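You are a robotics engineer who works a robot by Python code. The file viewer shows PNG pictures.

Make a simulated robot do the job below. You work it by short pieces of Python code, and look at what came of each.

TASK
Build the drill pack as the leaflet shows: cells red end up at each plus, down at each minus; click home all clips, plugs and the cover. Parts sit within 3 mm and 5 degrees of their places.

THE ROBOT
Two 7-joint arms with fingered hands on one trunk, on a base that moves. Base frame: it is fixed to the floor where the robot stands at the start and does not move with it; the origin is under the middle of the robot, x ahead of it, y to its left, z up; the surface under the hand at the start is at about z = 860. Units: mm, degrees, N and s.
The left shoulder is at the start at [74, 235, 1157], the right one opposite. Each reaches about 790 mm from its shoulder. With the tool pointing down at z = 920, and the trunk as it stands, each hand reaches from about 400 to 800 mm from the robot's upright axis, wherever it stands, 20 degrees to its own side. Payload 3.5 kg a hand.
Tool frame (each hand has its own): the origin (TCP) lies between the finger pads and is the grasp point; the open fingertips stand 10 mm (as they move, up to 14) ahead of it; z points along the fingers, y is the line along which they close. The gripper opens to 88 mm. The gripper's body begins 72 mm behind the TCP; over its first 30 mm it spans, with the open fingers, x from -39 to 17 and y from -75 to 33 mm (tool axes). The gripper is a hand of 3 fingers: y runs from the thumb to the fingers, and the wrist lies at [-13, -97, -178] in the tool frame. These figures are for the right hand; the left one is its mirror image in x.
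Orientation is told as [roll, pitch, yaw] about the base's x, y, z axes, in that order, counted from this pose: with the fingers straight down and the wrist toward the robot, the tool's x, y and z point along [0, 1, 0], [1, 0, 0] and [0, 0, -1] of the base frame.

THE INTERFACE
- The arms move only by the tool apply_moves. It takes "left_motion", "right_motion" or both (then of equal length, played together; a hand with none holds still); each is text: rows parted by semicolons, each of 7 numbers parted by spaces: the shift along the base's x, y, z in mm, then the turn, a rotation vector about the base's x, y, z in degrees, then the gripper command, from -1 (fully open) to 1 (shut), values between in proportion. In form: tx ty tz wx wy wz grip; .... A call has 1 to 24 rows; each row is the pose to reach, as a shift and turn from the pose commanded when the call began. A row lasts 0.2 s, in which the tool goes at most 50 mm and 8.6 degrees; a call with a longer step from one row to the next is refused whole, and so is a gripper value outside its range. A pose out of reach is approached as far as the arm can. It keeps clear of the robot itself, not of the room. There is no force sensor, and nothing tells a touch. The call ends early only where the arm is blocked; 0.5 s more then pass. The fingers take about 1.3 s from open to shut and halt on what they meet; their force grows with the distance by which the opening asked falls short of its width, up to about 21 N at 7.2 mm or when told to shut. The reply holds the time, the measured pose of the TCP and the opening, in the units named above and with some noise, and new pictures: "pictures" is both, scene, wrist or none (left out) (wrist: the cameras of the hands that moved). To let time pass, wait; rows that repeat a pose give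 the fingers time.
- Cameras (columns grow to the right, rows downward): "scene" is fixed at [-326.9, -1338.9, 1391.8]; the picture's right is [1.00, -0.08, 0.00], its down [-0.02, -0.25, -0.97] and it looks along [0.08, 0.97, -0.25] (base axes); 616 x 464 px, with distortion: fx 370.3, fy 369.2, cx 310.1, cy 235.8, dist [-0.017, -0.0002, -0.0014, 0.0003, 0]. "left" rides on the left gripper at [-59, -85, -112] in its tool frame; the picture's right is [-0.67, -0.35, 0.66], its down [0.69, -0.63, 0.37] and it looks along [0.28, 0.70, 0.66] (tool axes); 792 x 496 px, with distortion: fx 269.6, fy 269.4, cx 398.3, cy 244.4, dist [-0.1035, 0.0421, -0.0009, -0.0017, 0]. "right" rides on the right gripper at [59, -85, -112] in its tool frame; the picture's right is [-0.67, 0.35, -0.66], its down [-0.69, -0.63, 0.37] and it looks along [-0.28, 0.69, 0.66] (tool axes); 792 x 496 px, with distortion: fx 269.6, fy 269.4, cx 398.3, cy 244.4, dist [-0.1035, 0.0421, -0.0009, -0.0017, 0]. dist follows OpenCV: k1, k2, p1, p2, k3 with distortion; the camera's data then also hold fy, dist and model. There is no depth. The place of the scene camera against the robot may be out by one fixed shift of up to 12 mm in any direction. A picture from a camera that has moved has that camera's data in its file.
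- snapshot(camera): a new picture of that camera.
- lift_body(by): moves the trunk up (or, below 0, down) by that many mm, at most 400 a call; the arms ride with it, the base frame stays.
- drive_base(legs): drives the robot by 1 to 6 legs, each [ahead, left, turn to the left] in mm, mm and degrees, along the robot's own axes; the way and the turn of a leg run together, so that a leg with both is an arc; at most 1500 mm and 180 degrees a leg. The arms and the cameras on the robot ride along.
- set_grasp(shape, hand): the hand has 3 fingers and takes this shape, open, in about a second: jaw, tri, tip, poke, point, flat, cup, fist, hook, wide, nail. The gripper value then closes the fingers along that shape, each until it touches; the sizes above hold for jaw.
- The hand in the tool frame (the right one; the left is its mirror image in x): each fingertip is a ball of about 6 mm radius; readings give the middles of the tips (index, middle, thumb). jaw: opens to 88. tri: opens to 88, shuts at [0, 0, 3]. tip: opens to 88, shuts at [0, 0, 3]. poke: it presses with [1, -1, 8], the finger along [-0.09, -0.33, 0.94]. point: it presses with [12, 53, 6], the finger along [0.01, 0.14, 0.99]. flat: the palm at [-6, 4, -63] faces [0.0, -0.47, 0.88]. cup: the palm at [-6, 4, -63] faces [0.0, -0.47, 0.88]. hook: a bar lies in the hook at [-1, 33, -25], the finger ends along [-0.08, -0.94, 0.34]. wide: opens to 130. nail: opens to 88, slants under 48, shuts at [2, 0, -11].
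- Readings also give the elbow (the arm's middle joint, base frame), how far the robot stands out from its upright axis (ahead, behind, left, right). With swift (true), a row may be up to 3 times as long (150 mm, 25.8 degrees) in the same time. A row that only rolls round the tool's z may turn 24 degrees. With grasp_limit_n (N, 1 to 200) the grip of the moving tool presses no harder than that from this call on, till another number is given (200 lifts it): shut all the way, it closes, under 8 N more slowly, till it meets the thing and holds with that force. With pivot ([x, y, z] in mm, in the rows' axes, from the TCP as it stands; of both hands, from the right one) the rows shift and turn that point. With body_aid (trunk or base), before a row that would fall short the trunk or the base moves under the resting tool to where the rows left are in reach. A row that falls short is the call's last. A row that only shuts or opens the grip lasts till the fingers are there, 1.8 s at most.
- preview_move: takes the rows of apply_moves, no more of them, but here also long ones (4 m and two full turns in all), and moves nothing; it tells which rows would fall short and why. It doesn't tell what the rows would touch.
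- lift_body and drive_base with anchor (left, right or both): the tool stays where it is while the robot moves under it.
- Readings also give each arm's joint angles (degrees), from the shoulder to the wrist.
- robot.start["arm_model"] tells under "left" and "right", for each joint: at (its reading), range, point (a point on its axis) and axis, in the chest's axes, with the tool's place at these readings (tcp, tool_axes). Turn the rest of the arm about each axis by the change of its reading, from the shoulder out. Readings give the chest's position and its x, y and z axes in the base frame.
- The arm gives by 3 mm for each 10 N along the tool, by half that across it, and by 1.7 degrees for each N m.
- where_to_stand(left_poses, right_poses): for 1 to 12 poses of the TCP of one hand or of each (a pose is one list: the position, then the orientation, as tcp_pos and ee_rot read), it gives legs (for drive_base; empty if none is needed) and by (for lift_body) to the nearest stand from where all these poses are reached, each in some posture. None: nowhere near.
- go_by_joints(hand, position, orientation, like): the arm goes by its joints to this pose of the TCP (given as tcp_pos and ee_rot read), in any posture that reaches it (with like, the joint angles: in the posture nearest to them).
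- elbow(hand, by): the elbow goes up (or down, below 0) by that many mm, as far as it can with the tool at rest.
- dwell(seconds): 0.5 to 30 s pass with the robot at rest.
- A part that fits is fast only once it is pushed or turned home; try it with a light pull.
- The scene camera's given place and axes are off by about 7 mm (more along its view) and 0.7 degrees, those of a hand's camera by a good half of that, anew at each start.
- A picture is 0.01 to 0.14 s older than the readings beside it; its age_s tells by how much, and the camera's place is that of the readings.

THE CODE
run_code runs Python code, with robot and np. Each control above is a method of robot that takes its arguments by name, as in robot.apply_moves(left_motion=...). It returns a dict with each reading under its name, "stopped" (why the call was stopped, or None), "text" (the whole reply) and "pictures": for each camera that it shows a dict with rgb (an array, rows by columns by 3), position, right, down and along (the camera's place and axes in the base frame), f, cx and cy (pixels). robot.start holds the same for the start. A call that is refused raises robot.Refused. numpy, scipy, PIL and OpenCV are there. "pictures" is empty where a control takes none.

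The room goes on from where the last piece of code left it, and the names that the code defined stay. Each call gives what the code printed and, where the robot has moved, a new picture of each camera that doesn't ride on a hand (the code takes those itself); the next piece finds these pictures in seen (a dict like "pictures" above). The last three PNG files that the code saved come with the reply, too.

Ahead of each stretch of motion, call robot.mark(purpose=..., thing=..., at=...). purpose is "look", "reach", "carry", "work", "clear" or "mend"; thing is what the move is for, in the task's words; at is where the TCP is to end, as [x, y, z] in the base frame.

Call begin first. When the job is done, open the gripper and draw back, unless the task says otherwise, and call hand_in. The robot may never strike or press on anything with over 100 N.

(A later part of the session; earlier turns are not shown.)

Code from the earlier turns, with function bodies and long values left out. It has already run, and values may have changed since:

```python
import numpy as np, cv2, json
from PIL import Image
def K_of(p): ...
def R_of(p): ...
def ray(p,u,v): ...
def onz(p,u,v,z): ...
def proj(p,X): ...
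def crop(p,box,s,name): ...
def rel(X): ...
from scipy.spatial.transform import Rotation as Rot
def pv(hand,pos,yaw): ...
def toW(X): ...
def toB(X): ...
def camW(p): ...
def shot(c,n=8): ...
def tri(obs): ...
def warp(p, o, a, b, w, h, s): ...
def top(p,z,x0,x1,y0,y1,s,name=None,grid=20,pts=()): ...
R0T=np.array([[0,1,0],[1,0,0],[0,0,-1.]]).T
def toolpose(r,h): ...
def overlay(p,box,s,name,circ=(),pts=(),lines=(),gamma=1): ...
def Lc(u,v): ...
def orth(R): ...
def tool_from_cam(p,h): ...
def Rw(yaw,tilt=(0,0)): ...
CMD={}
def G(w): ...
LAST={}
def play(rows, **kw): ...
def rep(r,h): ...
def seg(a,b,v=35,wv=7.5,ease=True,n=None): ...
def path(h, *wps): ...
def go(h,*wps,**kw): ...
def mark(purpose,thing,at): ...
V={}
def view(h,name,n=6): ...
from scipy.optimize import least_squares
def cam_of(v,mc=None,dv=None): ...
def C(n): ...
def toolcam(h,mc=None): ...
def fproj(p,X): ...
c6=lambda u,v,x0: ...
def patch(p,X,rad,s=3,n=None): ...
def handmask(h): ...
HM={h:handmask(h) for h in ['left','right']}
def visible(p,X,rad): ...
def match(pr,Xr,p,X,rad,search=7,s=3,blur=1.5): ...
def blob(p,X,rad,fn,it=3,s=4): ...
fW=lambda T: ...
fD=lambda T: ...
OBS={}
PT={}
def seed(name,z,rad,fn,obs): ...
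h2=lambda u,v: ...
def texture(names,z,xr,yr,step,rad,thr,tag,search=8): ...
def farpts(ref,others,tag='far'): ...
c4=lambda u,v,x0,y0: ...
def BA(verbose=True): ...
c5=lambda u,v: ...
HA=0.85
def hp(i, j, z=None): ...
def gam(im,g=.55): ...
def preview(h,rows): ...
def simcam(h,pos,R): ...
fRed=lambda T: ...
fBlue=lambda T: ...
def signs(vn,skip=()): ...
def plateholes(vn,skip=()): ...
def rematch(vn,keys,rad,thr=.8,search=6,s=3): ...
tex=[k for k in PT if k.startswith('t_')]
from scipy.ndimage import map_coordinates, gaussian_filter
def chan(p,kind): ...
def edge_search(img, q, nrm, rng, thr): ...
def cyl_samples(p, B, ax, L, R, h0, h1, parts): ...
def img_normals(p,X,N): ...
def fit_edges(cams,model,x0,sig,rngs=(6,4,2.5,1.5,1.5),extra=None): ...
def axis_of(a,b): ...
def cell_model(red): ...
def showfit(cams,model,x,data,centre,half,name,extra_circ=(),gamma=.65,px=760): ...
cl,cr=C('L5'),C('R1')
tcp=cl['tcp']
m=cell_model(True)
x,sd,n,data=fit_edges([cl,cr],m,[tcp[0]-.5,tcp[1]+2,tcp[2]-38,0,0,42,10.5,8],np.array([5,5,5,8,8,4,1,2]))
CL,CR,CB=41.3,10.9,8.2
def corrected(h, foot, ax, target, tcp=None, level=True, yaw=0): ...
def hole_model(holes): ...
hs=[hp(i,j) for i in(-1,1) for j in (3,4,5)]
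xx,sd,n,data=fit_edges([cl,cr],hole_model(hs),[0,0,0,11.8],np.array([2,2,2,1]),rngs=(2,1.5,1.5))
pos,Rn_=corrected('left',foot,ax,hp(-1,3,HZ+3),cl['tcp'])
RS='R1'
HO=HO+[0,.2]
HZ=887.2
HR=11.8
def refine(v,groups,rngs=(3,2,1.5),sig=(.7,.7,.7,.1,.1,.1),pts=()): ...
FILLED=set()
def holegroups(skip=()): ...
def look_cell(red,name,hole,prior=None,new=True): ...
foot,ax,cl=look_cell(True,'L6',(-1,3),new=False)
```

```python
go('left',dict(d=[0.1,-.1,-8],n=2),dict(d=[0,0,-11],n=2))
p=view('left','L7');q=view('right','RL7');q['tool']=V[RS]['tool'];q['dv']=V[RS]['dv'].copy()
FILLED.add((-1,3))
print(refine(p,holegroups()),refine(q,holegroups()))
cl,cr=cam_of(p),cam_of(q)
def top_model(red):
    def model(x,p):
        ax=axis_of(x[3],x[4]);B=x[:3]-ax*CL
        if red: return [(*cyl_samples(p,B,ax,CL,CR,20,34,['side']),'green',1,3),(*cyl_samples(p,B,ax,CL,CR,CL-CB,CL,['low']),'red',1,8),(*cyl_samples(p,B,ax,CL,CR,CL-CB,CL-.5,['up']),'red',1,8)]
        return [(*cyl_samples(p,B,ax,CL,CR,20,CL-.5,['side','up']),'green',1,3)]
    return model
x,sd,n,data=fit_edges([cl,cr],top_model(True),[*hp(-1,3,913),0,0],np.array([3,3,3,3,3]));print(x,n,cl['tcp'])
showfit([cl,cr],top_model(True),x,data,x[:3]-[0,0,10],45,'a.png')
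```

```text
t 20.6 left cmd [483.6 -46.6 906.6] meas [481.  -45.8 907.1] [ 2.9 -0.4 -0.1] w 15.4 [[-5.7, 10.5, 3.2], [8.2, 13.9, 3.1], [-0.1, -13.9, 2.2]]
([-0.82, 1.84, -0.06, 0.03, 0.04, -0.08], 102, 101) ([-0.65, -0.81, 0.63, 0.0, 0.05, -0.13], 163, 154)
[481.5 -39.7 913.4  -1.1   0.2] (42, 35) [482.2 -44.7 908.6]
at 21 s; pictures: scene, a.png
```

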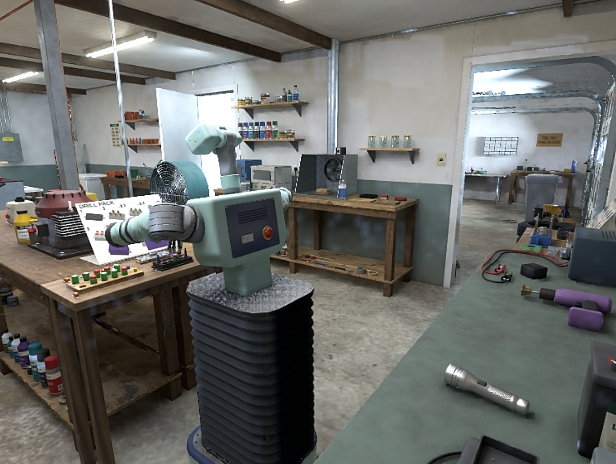

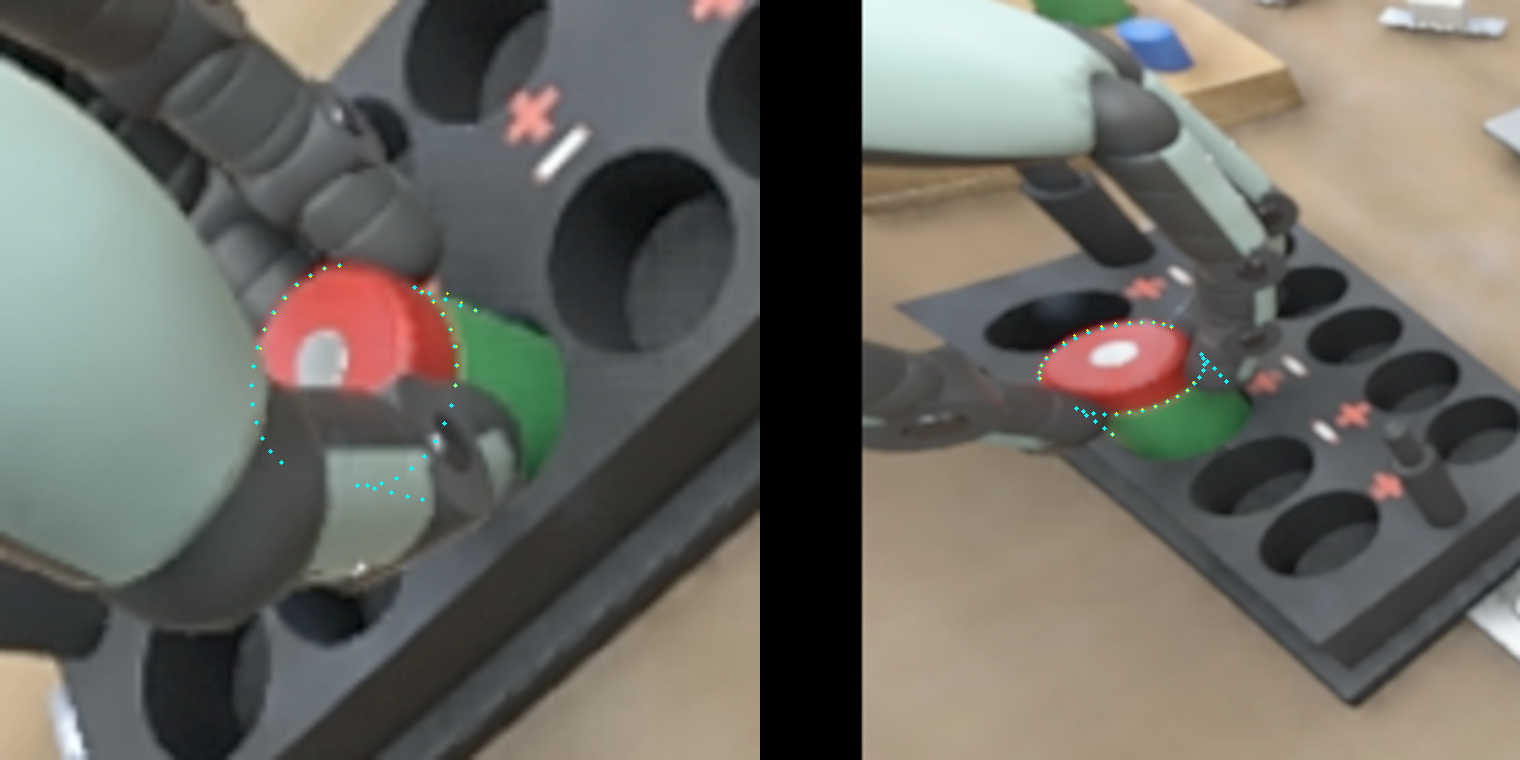

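```python
def side(p,y,x0,x1,z0,z1,s,name,rects=()):
    im=gam(warp(p,[x0,y,z1],[1,0,0],[0,0,-1],x1-x0,z1-z0,s),.6).copy()
    for x in np.arange(np.ceil(x0/10)*10,x1,10):
        cv2.putText(im,'%d'%x,(int((x-x0)*s)-12,12),0,.4,(255,255,0),1)
        for z in np.arange(np.ceil(z0/10)*10,z1,10): cv2.circle(im,(int((x-x0)*s),int((z1-z)*s)),1,(0,255,255),-1);cv2.putText(im,'%d'%z,(0,int((z1-z)*s)+4),0,.4,(255,255,0),1)
    for a,b,c,d in rects: cv2.rectangle(im,(int((a-x0)*s),int((z1-c)*s)),(int((b-x0)*s),int((z1-d)*s)),(255,0,255),1)
    if name: Image.fromarray(im).save(name)
    return im
side(cr,-45,420,545,880,975,10,'a.png',[(482.4-51,482.4-29,887,913),(482.4+29,482.4+51,887,913)])
side(C('RL6'),-45,420,545,898,993,10,'b.png')
```

```text
at 21 s; pictures: a.png, b.png
```

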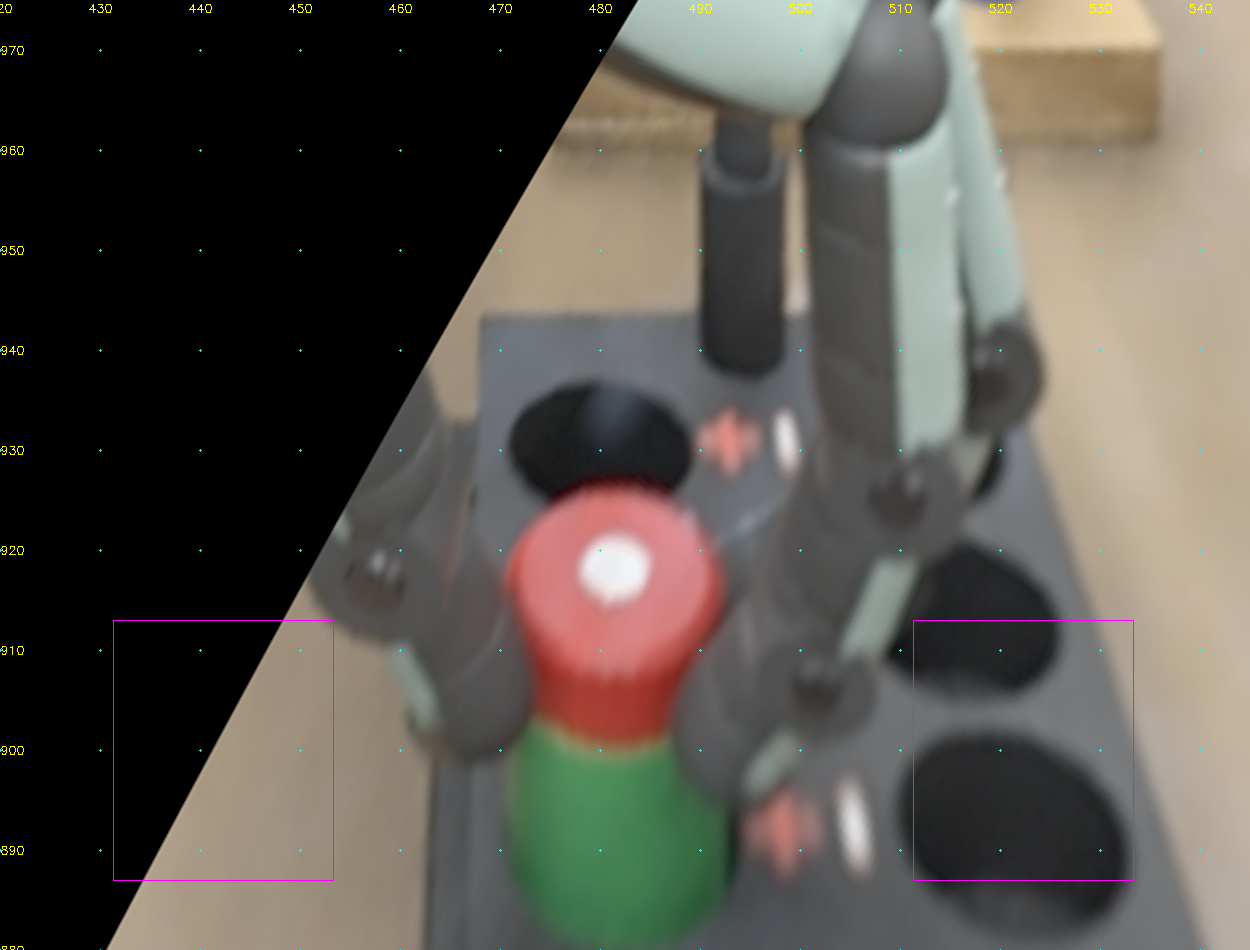

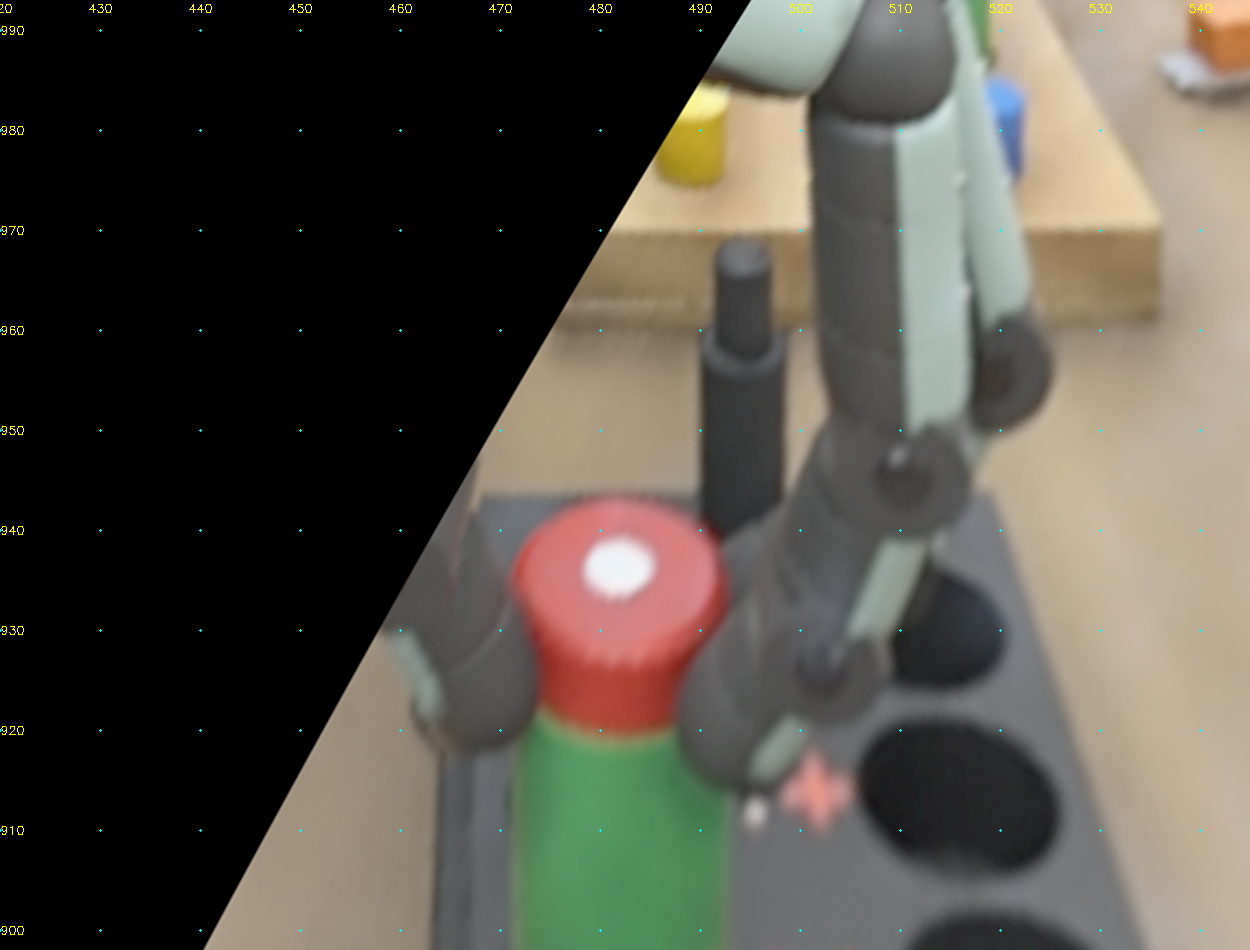

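```python
CELL={k:PT[k].copy() for k in ['f1','f2','f3','f4','b1','b2','b3','b4']};CELL['b5']=np.array([553.7,339.3,909])
def traygroups(keys):
    X=[];N=[];out=[]
    return out
GONE={'f5'}
def refine_tray(name,skip=()):
    v=V[name];p=cam_of(v);pts=[]
    for k in CELL:
        if k in GONE or k in skip: continue
        rad=6 if k in('f1','f4','b2','b3') else 10
        if visible(p,CELL[k],rad): pts.append((CELL[k],blob(p,CELL[k],rad,fW)))
    for k in tex:
        if len(OBS[k])>2 and visible(p,PT[k],15):
            ref='L2' if 'L2' in OBS[k] else 'L1' if 'L1' in OBS[k] else 'L0'
            if ref not in OBS[k]: continue
            c=C(ref);q,sc=match(c,onz(c,*OBS[k][ref],PT[k][2]),p,PT[k],13,5,1.5)
            if sc>.85: pts.append((PT[k],q))
    return refine(v,[],rngs=(3,1.5),pts=pts)
def leave_and_reach(k,thing,wopen=23):
    c=CELL[k];tg=np.array([c[0]+1.4,c[1]-.3,901.6]);p0=CMD['left']['p']
    mark('clear',thing,p0+[0,0,30])
    go('left',dict(w=wopen,n=1),dict(d=[0,0,8],n=1),dict(d=[0,0,22],n=1))
    mark('reach',thing,tg)
    dirn=(tg-p0)*[1,1,0];dirn/=np.linalg.norm(dirn)
    go('left',dict(p=p0+25*dirn+[0,0,44],n=1),dict(p=tg-22*dirn+[0,0,36],yaw=0,w=35,v=45),dict(p=tg-3*dirn+[0,0,25],n=1),dict(p=tg+[0,0,12],n=1),dict(p=tg,n=2))
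def check_pick(k,name):
    view('left',name,4);print(refine_tray(name,[k]));c=C(name)
    rad=6 if k in('f1','f4','b2','b3') else 10
    X=onz(c,*blob(c,CELL[k],rad,fW),CELL[k][2]); print('cell',X,'was',CELL[k],'tcp',c['tcp'],'in tool',c['Rt'].T@(X-c['tcp']))
    showfit([c],None,None,None,CELL[k]-[0,0,8],40,'b.png',[(CELL[k]-[0,0,1.5],CR,[0,0,1])],px=600)
    return c['Rt'].T@(X-c['tcp'])
leave_and_reach('f4','red-up cell');t=check_pick('f4','P2')
q=view('right','Rt',4);crop(q,(0,150,300,400),3,'a.png')
```

```text
t 22.3 left cmd [483.6 -46.6 936.6] meas [482.5 -47.2 938. ] [ 2.9 -0.4 -0.1] w 22.3 [[-5.8, 17.8, 4.3], [9.1, 17.1, 4.4], [0.7, -18.6, 1.4]]
t 25.1 left cmd [499.8 298.  901.6] meas [498.7 300.9 902.4] [ 0.2  0.  -0.2] w 34.7 [[-4.5, 22.4, 2.8], [9.8, 23.9, 2.9], [0.5, -23.9, 2.0]]
([-0.0, 0.49, 0.76, 0.03, -0.12, 0.03], 46, 35)
cell [498.2 298.2 909.2] was [498.4 298.3 909.2] tcp [499.  299.7 902.8] in tool [-1.4 -0.8 -6.4]
at 25 s; pictures: scene, b.png, a.png
```

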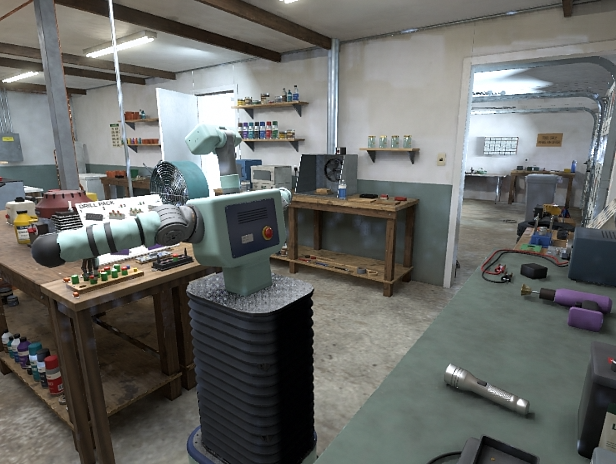

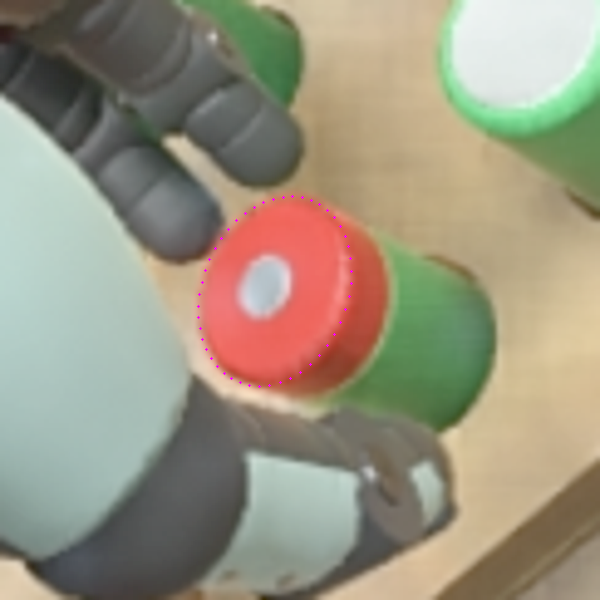

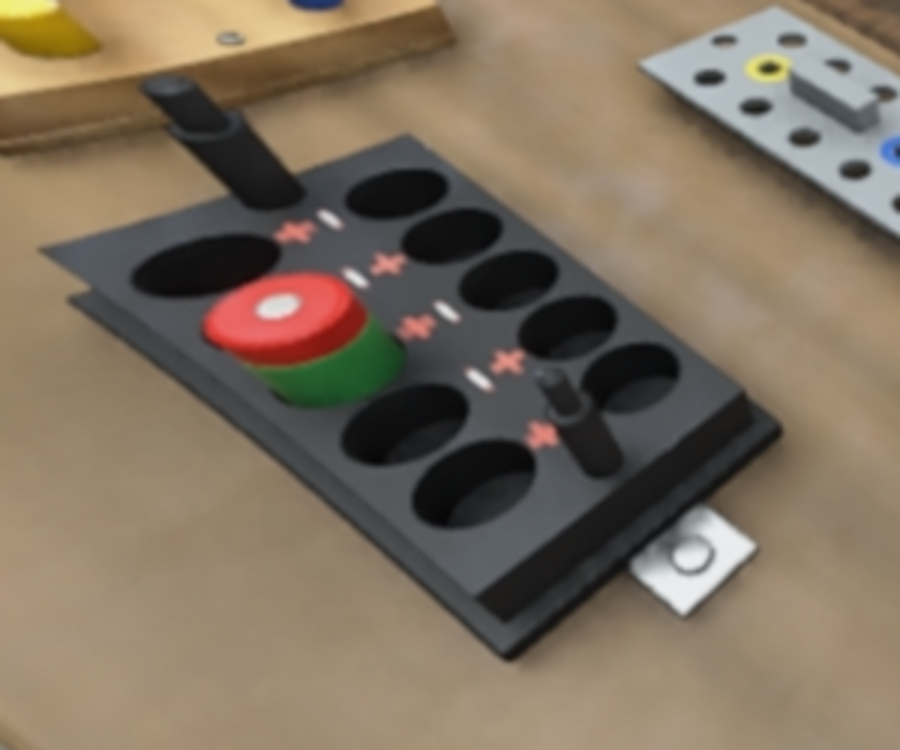

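```python
def grip_and_carry(k,t,hole,yaw,thing,want=(1.3,-1.0),roll=0,foot=(1.5,-1,35.5),hover=9):
    dx,dy=t[1]-want[1],t[0]-want[0]
    go('left',dict(d=[dx,dy,0],w=27,n=1),dict(w=0,n=1),grasp_limit_n=14);GONE.add(k)
    R=Rw(yaw,(roll,0)); tg=hp(*hole,HZ+hover)-R.as_matrix()@R0T@np.array(foot)-np.array([-.5,.8,1.6]); p0=CMD['left']['p']
    mark('carry',thing,tg-[0,0,hover+15])
    dirn=(tg-p0)*[1,1,0];dirn/=np.linalg.norm(dirn);zc=974
    a=p0+28*dirn;a[2]=zc-4;b=tg-18*dirn;b[2]=zc;c=tg-2*dirn;c[2]=zc-10
    go('left',dict(d=[0,0,20],n=2),dict(p=p0+3*dirn+[0,0,52],n=1),dict(p=a,n=1),dict(p=b,R=R,v=45,),dict(p=c,n=1),dict(p=tg,n=3))
grip_and_carry('f4',t,(-1,1),-12,'red-up cell')
foot,ax,cl=look_cell(True,'H2',(-1,1))
```

```text
t 27.3 left cmd [499.9 295.3 901.6] meas [498.9 295.  903.5] [ 0.2  0.  -0.2] w 16.9 [[-5.3, 11.5, 2.4], [8.8, 14.1, 2.8], [-0.8, -13.8, 1.7]]
t 30.9 left cmd [482.7   9.1 930.1] meas [482.8   8.6 932. ] [ -0.1   0.  -12.3] w 16.0 [[-5.3, 11.5, 2.4], [10.1, 14.4, 2.9], [-1.2, -13.9, 1.8]]
([-0.04, 2.15, 0.68, 0.07, 0.05, -0.08], 172, 171) ([-0.85, -1.16, 1.03, 0.03, 0.08, -0.11], 168, 159)
foot [481.6  12.2 896.9] off [0.  0.6 9.7] tilt [1.1 0.3] (86, 81) tcp [481.9   9.5 933.1] in tool [ 2.5 -0.9 36.2]
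at 31 s; pictures: scene, a.png
```

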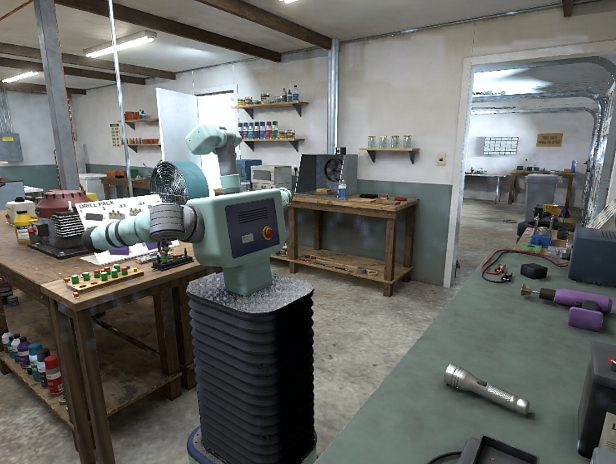

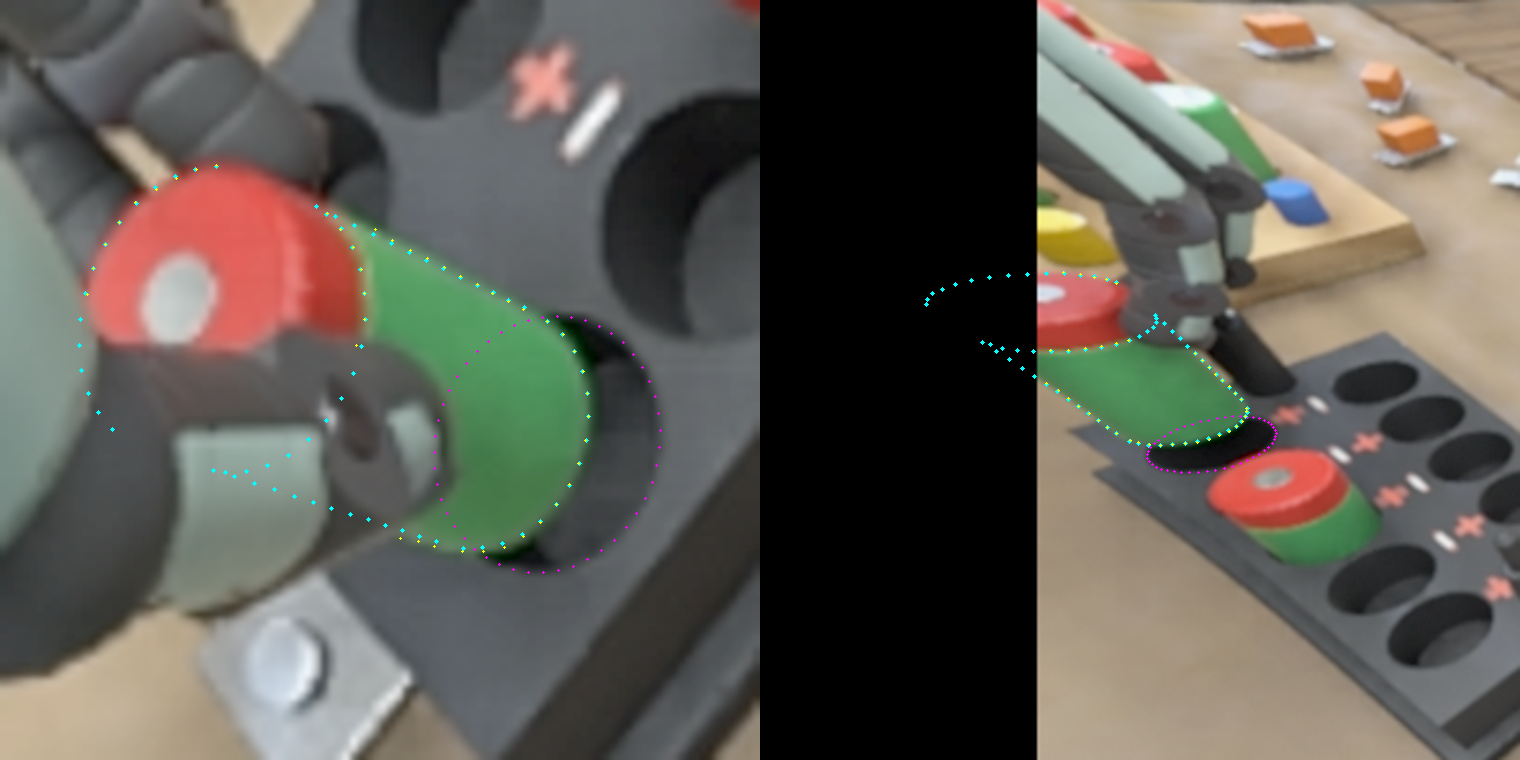

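```python
def insert(hole,foot,ax,cl,zf=872.3):
    pos,R=corrected('left',foot,ax,hp(*hole,HZ+2)+[.15,-.15,0],cl['tcp'],level=np.degrees(np.arccos(ax[2]))>.8)
    go('left',dict(p=pos,R=R,n=2),dict(d=[0.1,-.1,-6],n=1),dict(d=[0.1,-.1,-(HZ+2-6-zf)],n=2))
    FILLED.add(hole)
def check_in(red,name,hole):
    p=view('left',name,3);q=view('right','R'+name,3);q['tool']=V[RS]['tool'];q['dv']=V[RS]['dv'].copy()
    refine(p,holegroups());cl,cr=cam_of(p),cam_of(q)
    x,sd,n,data=fit_edges([cl,cr],top_model(red),[*hp(*hole,914),0,0],np.array([3,3,3,3,3]));print('top',x,'off',x[:3]-hp(*hole),n,cl['tcp'])
    showfit([cl,cr],top_model(red),x,data,x[:3]-[0,0,10],55,'a.png',px=600)
    return x
x,sd,n,data=fit_edges([C('H2'),C('RH2')],top_model(True),[*hp(-1,3,911),0,0],np.array([1,1,3,1,1]));print('seated top',x,n)
insert((-1,1),foot,ax,cl);x=check_in(True,'I2',(-1,1))
```

```text
seated top [482.3 -41.3 911.9   0.2  -0.1] (70, 65)
t 32.4 left cmd [482.4   7.9 905.5] meas [482.8   7.3 907.4] [  0.4  -1.  -11.8] w 15.7 [[-5.3, 11.5, 2.4], [8.9, 14.2, 2.9], [-1.2, -13.9, 1.8]]
top [482.9  12.2 913.6   0.    1.1] off [ 1.3  0.7 26.4] (44, 40) [482.3   8.8 908.7]
at 32 s; pictures: scene, a.png
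```

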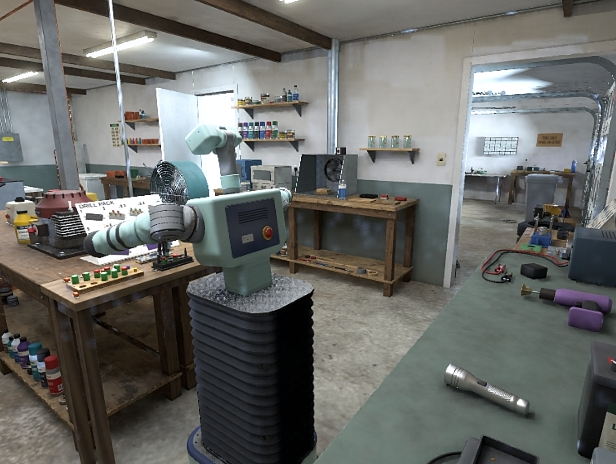

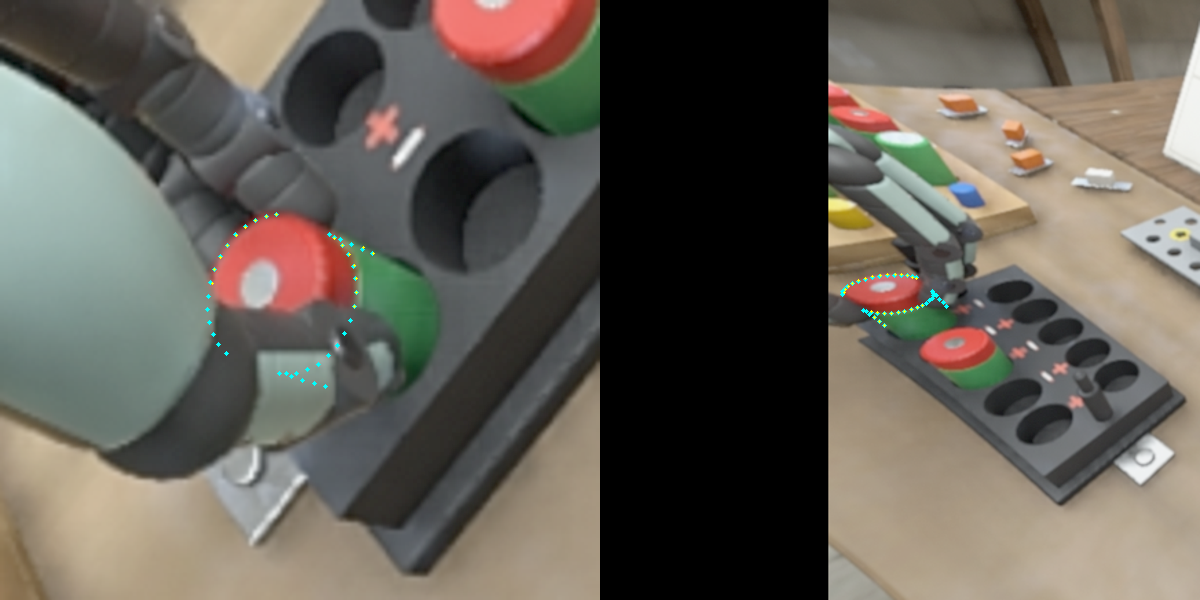

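```python
def leave_and_reach(k,thing,wopen=23,prev=None):
    c=CELL[k];tg=np.array([c[0]+1.5,c[1]-2.7,901.8]);p0=CMD['left']['p']
    mark('clear',prev or thing,p0+[0,0,30])
    go('left',dict(w=wopen,n=1),dict(d=[0,0,8],n=1),dict(d=[0,0,22],n=1))
    mark('reach',thing,tg)
    dirn=(tg-p0)*[1,1,0];dirn/=np.linalg.norm(dirn)
    go('left',dict(p=p0+25*dirn+[0,0,44],n=1),dict(p=tg-22*dirn+[0,0,36],yaw=0,w=35,v=45),dict(p=tg-3*dirn+[0,0,25],n=1),dict(p=tg+[0,0,12],n=1),dict(p=tg,n=2))
leave_and_reach('b3','red-up cell');t=check_pick('b3','P3')
assert abs(t[0]-1.3)<3.5 and abs(t[1]+1)<3
grip_and_carry('b3',t,(1,2),0,'red-up cell',foot=(2.5,-.9,36.2))
foot,ax,cl=look_cell(True,'H3',(1,2))
```

```text
t 34.1 left cmd [482.4   7.9 935.5] meas [482.7   7.8 937.5] [  0.4  -1.  -11.8] w 22.7 [[-4.9, 16.2, 3.1], [9.1, 17.0, 2.6], [1.1, -18.2, 2.2]]
t 37.1 left cmd [556.8 256.8 901.8] meas [556.9 257.1 903.3] [-0.2 -0.1 -0.2] w 35.5 [[-5.3, 24.2, 2.9], [9.6, 23.7, 3.6], [-0.3, -24.3, 2.2]]
([-0.71, -0.52, 0.22, 0.01, -0.07, 0.07], 74, 59)
cell [555.1 259.6 908.8] was [555.3 259.5 908.8] tcp [556.1 256.6 903.1] in tool [ 2.9 -1.  -5.7]
t 38.6 left cmd [556.8 258.4 901.8] meas [556.2 258.4 904. ] [-0.2 -0.1 -0.2] w 17.9 [[-4.8, 12.9, 2.6], [8.8, 13.9, 3.6], [-1.5, -15.2, 2.2]]
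t 41.9 left cmd [523.4 -17.2 930.8] meas [522.2 -18.  933.4] [-0.1 -0.1 -0.2] w 17.5 [[-4.5, 13.2, 2.1], [8.9, 15.5, 2.8], [0.1, -12.8, 1.9]]
([-0.04, 2.41, 0.2, 0.07, 0.02, -0.0], 132, 113) ([-0.62, -1.04, 0.93, 0.01, 0.06, -0.05], 128, 125)
foot [522.6 -15.8 897.5] off [ 0.6 -2.  10.3] tilt [0.5 2.4] (100, 88) tcp [523.2 -17.  932.8] in tool [ 1.2 -0.7 35.2]
at 42 s; pictures: scene, b.png, a.png
```

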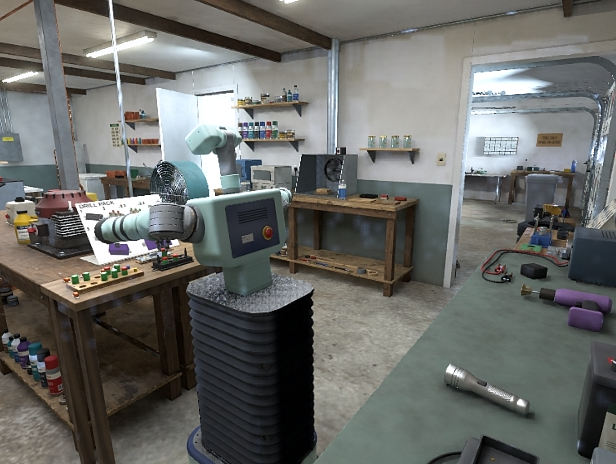

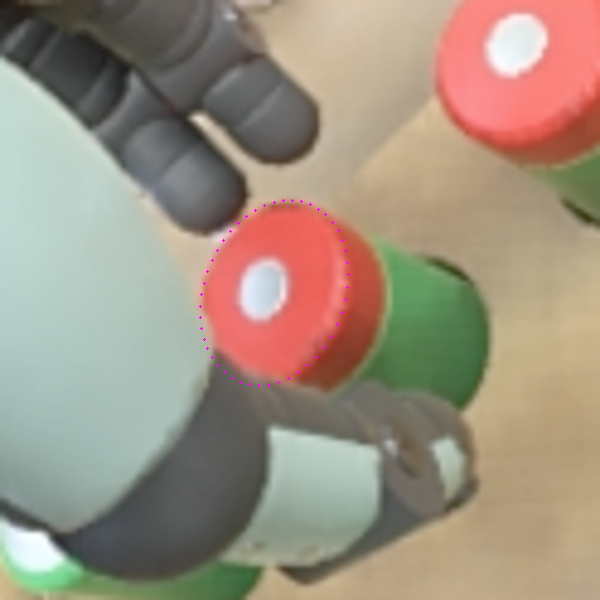

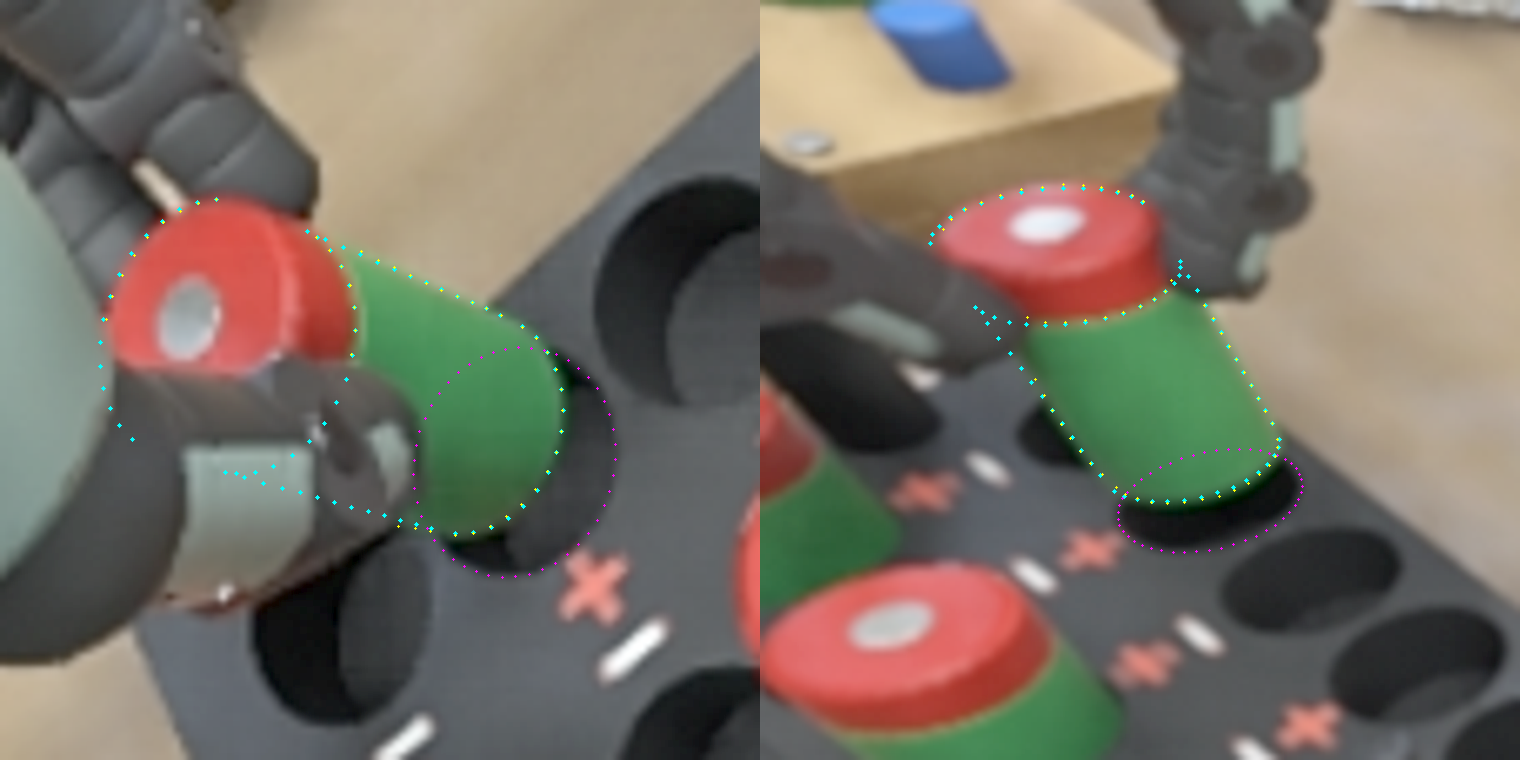

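```python
def insert(red,name,hole,foot,ax,cl,zf=872.3):
    off=np.linalg.norm((foot-hp(*hole))[:2]);tl=np.degrees(np.arccos(ax[2]))
    pos,R=corrected('left',foot,ax,hp(*hole,HZ+2.5),cl['tcp'],level=tl>1.2)
    if off>1.0 or tl>1.2:
        go('left',dict(p=pos,R=R,n=2))
        foot,ax,cl=look_cell(red,name+'b',hole,prior=cl['Rt'].T@(foot-cl['tcp']))
        e=hp(*hole)-foot
        assert np.linalg.norm(e[:2])<1.6,'still off'
        go('left',dict(d=[e[0],e[1],-1.5],n=1),dict(d=[0,0,-5],n=1),dict(d=[0,0,-(foot[2]-6.5-zf)],n=2))
    else:
        go('left',dict(p=pos,R=R,n=2),dict(d=[0,0,-6],n=1),dict(d=[0,0,-(HZ+2.5-6-zf)],n=2))
    FILLED.add(hole)
    x=check_in(red,name+'i',hole)
    assert x[2]<zf+CL+2 and np.linalg.norm(x[:2]-hp(*hole)[:2])<3,'not in'
insert(True,'H3',(1,2),foot,ax,cl)
```

```text
t 43.3 left cmd [522.4 -16.6 922.9] meas [523.8 -17.6 924.5] [ 2.2 -0.6 -0.2] w 17.3 [[-5.4, 11.9, 3.1], [8.9, 15.5, 2.8], [0.1, -12.8, 1.9]]
([-0.8, 0.7, 0.78, 0.06, 0.04, -0.1], 131, 115) ([-0.65, -0.93, 0.87, 0.03, 0.07, -0.04], 130, 125)
foot [522.1 -13.  889.3] off [0.2 0.8 2.1] tilt [-0.2  0.2] (99, 91) tcp [522.3 -15.5 924.4] in tool [ 1.1 -0.6 35.2]
t 44.6 left cmd [522.3 -17.5 905.9] meas [522.  -16.7 907.3] [ 2.2 -0.6 -0.2] w 17.0 [[-6.1, 12.5, 3.1], [10.2, 13.7, 2.4], [0.1, -12.8, 1.9]]
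top [521.7 -13.4 913.2   0.5   1.1] off [-0.2  0.4 26. ] (46, 42) [521.5 -16.1 907.5]
at 45 s; pictures: scene, a.png
```

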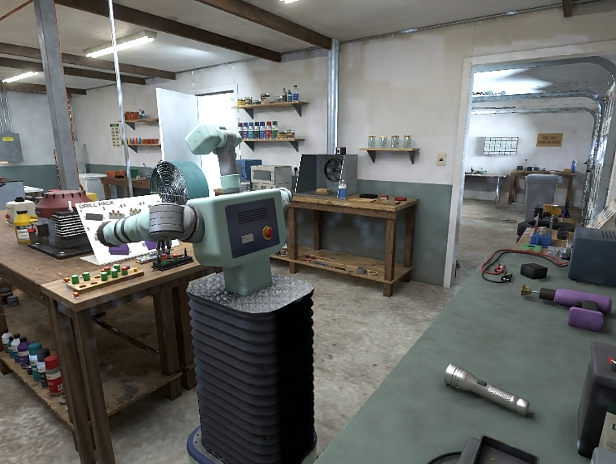

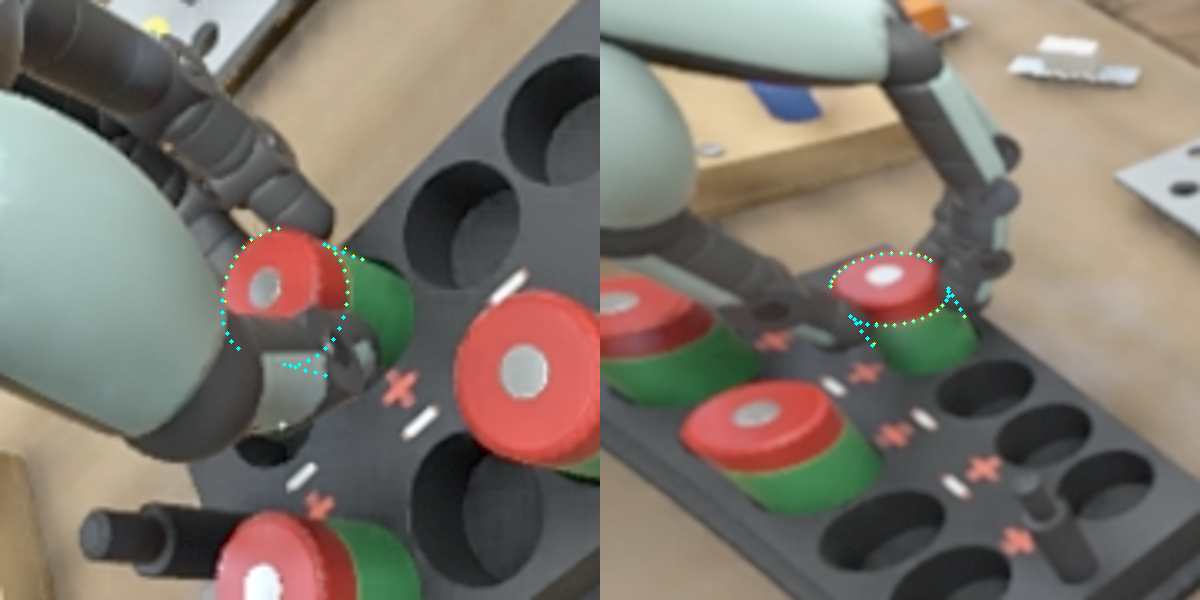

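```python
def grip_and_carry(k,t,hole,yaw,thing,want=(2.4,-.9),roll=0,foot=(2.3,-.9,35.8),hover=8):
    dx,dy=t[1]-want[1],t[0]-want[0]
    assert abs(dx)<3 and abs(dy)<3.5
    if np.hypot(dx,dy)>.9: go('left',dict(d=[.8*dx,.8*dy,0],w=27,n=1),dict(w=0,n=1),grasp_limit_n=14)
    else: go('left',dict(w=0,n=1),grasp_limit_n=14)
    GONE.add(k); assert 13<LAST['r']['left_gripper_width']<22
    R=Rw(yaw,(roll,0)); tg=hp(*hole,HZ+hover)-R.as_matrix()@R0T@np.array(foot)-np.array([-.5,.4,2.2]); p0=CMD['left']['p']
    mark('carry',thing,tg-[0,0,hover+15])
    dirn=(tg-p0)*[1,1,0];dirn/=np.linalg.norm(dirn);zc=974
    a=p0+28*dirn;a[2]=zc-4;b=tg-18*dirn;b[2]=zc;c=tg-2*dirn;c[2]=zc-8;d=tg.copy();d[2]=955
    go('left',dict(d=[0,0,20],n=2),dict(p=p0+3*dirn+[0,0,52],n=1),dict(p=a,n=1),dict(p=b,R=R,v=45,),dict(p=c,n=1),dict(p=d,n=1),dict(p=tg,n=2))
leave_and_reach('b2','red-up cell');t=check_pick('b2','P4')
grip_and_carry('b2',t,(1,4),0,'red-up cell')
foot,ax,cl=look_cell(True,'H4',(1,4))
insert(True,'H4',(1,4),foot,ax,cl)
```

```text
t 46.1 left cmd [522.3 -17.5 935.9] meas [521.8 -17.8 936.9] [ 2.2 -0.6 -0.3] w 23.1 [[-6.3, 15.8, 2.7], [10.7, 17.8, 2.7], [0.4, -17.4, 2.0]]
t 48.5 left cmd [557.2 216.9 901.8] meas [556.1 218.6 904. ] [-0.1 -0.2 -0.2] w 36.0 [[-5.2, 23.3, 3.2], [8.6, 23.7, 3.2], [-0.3, -23.9, 2.1]]
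([-0.15, 1.1, 0.67, -0.02, -0.07, 0.11], 62, 41)
cell [555.6 219.9 908.9] was [555.7 219.6 908.9] tcp [556.5 217.9 903.2] in tool [ 2.1 -0.9 -5.7]
t 50.0 left cmd [557.2 216.9 901.8] meas [556.2 218.7 903.9] [-0.1 -0.2 -0.1] w 18.6 [[-3.9, 11.9, 2.9], [9.2, 13.8, 2.6], [-1.2, -14.7, 2.0]]
t 53.3 left cmd [524.1 -68.6 928.8] meas [523.1 -67.8 930.5] [ 0.  -0.2 -0.1] w 16.4 [[-5.0, 10.9, 2.3], [9.2, 13.8, 2.6], [-0.3, -14.8, 2.0]]
([-0.13, 1.4, 0.42, 0.09, 0.04, -0.03], 95, 90) ([-0.61, -0.84, 0.66, 0.05, 0.04, -0.02], 85, 75)
foot [521.5 -65.3 893.7] off [-1.2  0.5  6.5] tilt [-0.1  2.4] (96, 92) tcp [522.9 -67.2 930.4] in tool [ 1.8 -1.4 36.7]
t 54.1 left cmd [525.4 -70.6 924.7] meas [525.5 -70.9 927. ] [ 2.4 -0.3 -0.2] w 16.4 [[-5.0, 10.9, 2.3], [9.2, 13.8, 2.6], [-0.3, -14.8, 2.0]]
([-1.29, 1.63, -0.19, 0.03, 0.06, -0.04], 88, 84) ([-0.51, -0.89, 0.57, 0.07, 0.03, 0.02], 79, 72)
foot [523.4 -66.5 889.4] off [ 0.7 -0.7  2.2] tilt [ 0. -0.] (100, 95) tcp [524.7 -69.9 926. ] in tool [ 1.8 -1.5 36.7]
t 55.3 left cmd [524.7 -70.  907.6] meas [525.6 -69.6 910.5] [ 2.4 -0.3 -0.2] w 16.4 [[-5.0, 10.9, 2.3], [9.2, 13.8, 2.6], [-0.3, -14.8, 2.0]]
top [522.7 -65.3 914.4   0.8   0.3] off [-0.1  0.6 27.2] (45, 44) [523.8 -68.7 909.7]
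at 55 s; pictures: scene, b.png, a.png
```

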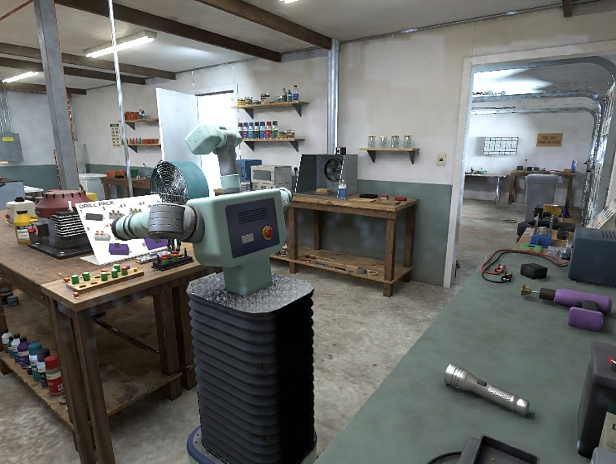

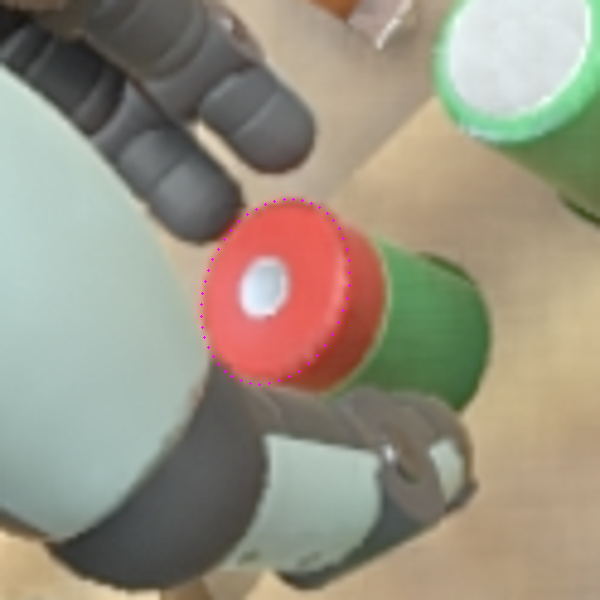

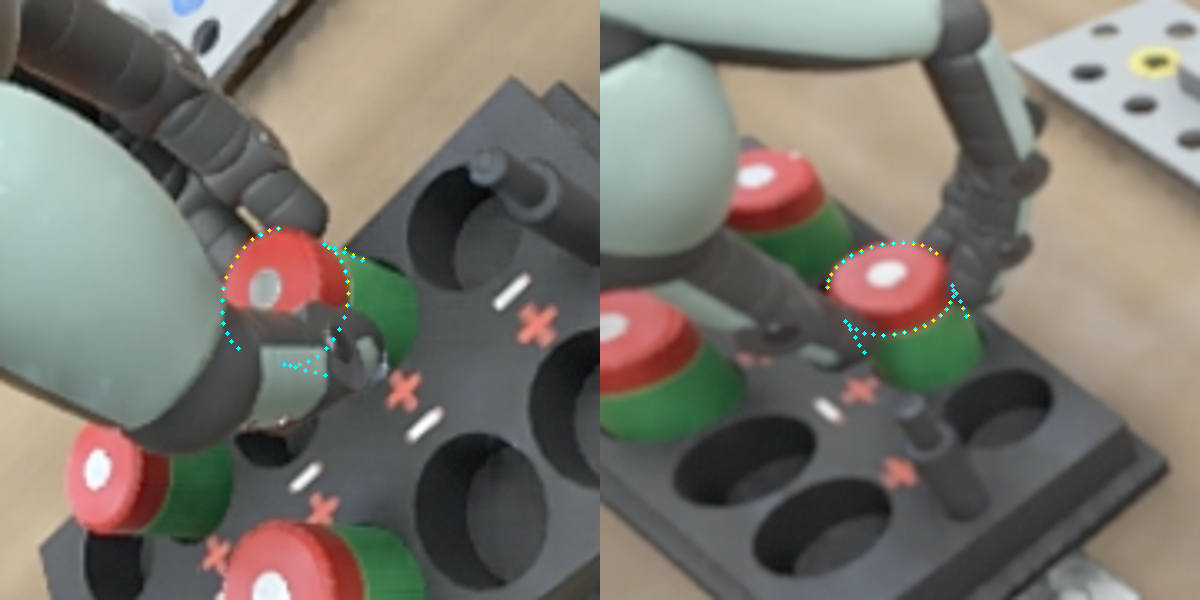

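```python
def HX(x,y,z,o=None,a=None):
    o=HO if o is None else o; a=np.radians(HA if a is None else a); return np.array([o[0]+x*np.cos(a)-y*np.sin(a),o[1]+x*np.sin(a)+y*np.cos(a),z])
def rect_edges(o,a,hx,hy,z,sides='fblr',step=5,trim=2):
    X=[];N=[];ar=np.radians(a);ux=np.array([np.cos(ar),np.sin(ar),0]);uy=np.array([-np.sin(ar),np.cos(ar),0]);c=np.array([o[0],o[1],z])
    for s_,n,t,d,l in [('f',-ux,uy,hx,hy),('b',ux,uy,hx,hy),('l',uy,ux,hy,hx),('r',-uy,ux,hy,hx)]:
        if s_ not in sides: continue
        for u in np.linspace(-1,1,step): X.append(c+n*d+t*u*(l-trim));N.append((n,t))
    return np.array(X),N
print(refine(V['L5'],holegroups()));
for nm in ['L0','R0']: print(V[nm]['dv'])
pts=[HX(sx*34.7,sy*76,0)[:2] for sx in(-1,1) for sy in(-1,1)]
a=gam(top(C('L5'),HZ,450,555,-150,70,6.5,pts=pts));b=gam(top(C('R1'),HZ,450,555,-150,70,6.5,pts=pts))
Image.fromarray(np.vstack([a,b])).save('a.png')
print('top corner FR',tri([(C('L5'),*h2(1136,502)),(C('R1'),*h2(313,692))]))
print('flange FR',tri([(C('L5'),*h2(1173,523)),(C('R1'),*h2(339,734))]))
crop(V['L5'],(470,180,600,280),11,'b.png');crop(V['R1'],(130,255,270,380),9,'c.png')
```

```text
([0.21, -0.51, -0.1, 0.01, 0.0, -0.02], 85, 84)
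[ 0.7  0.3 -0.2 -0.  -0.   0. ]
[ 0.1  0.2 -0.2  0.1 -0.   0. ]
top corner FR (array([ 468.4, -116.7,  886.9]), [0.5, 0.5])
flange FR (array([ 464.4, -122. ,  864.5]), [0.5, 0.5])
at 55 s; pictures: a.png, b.png, c.png
```

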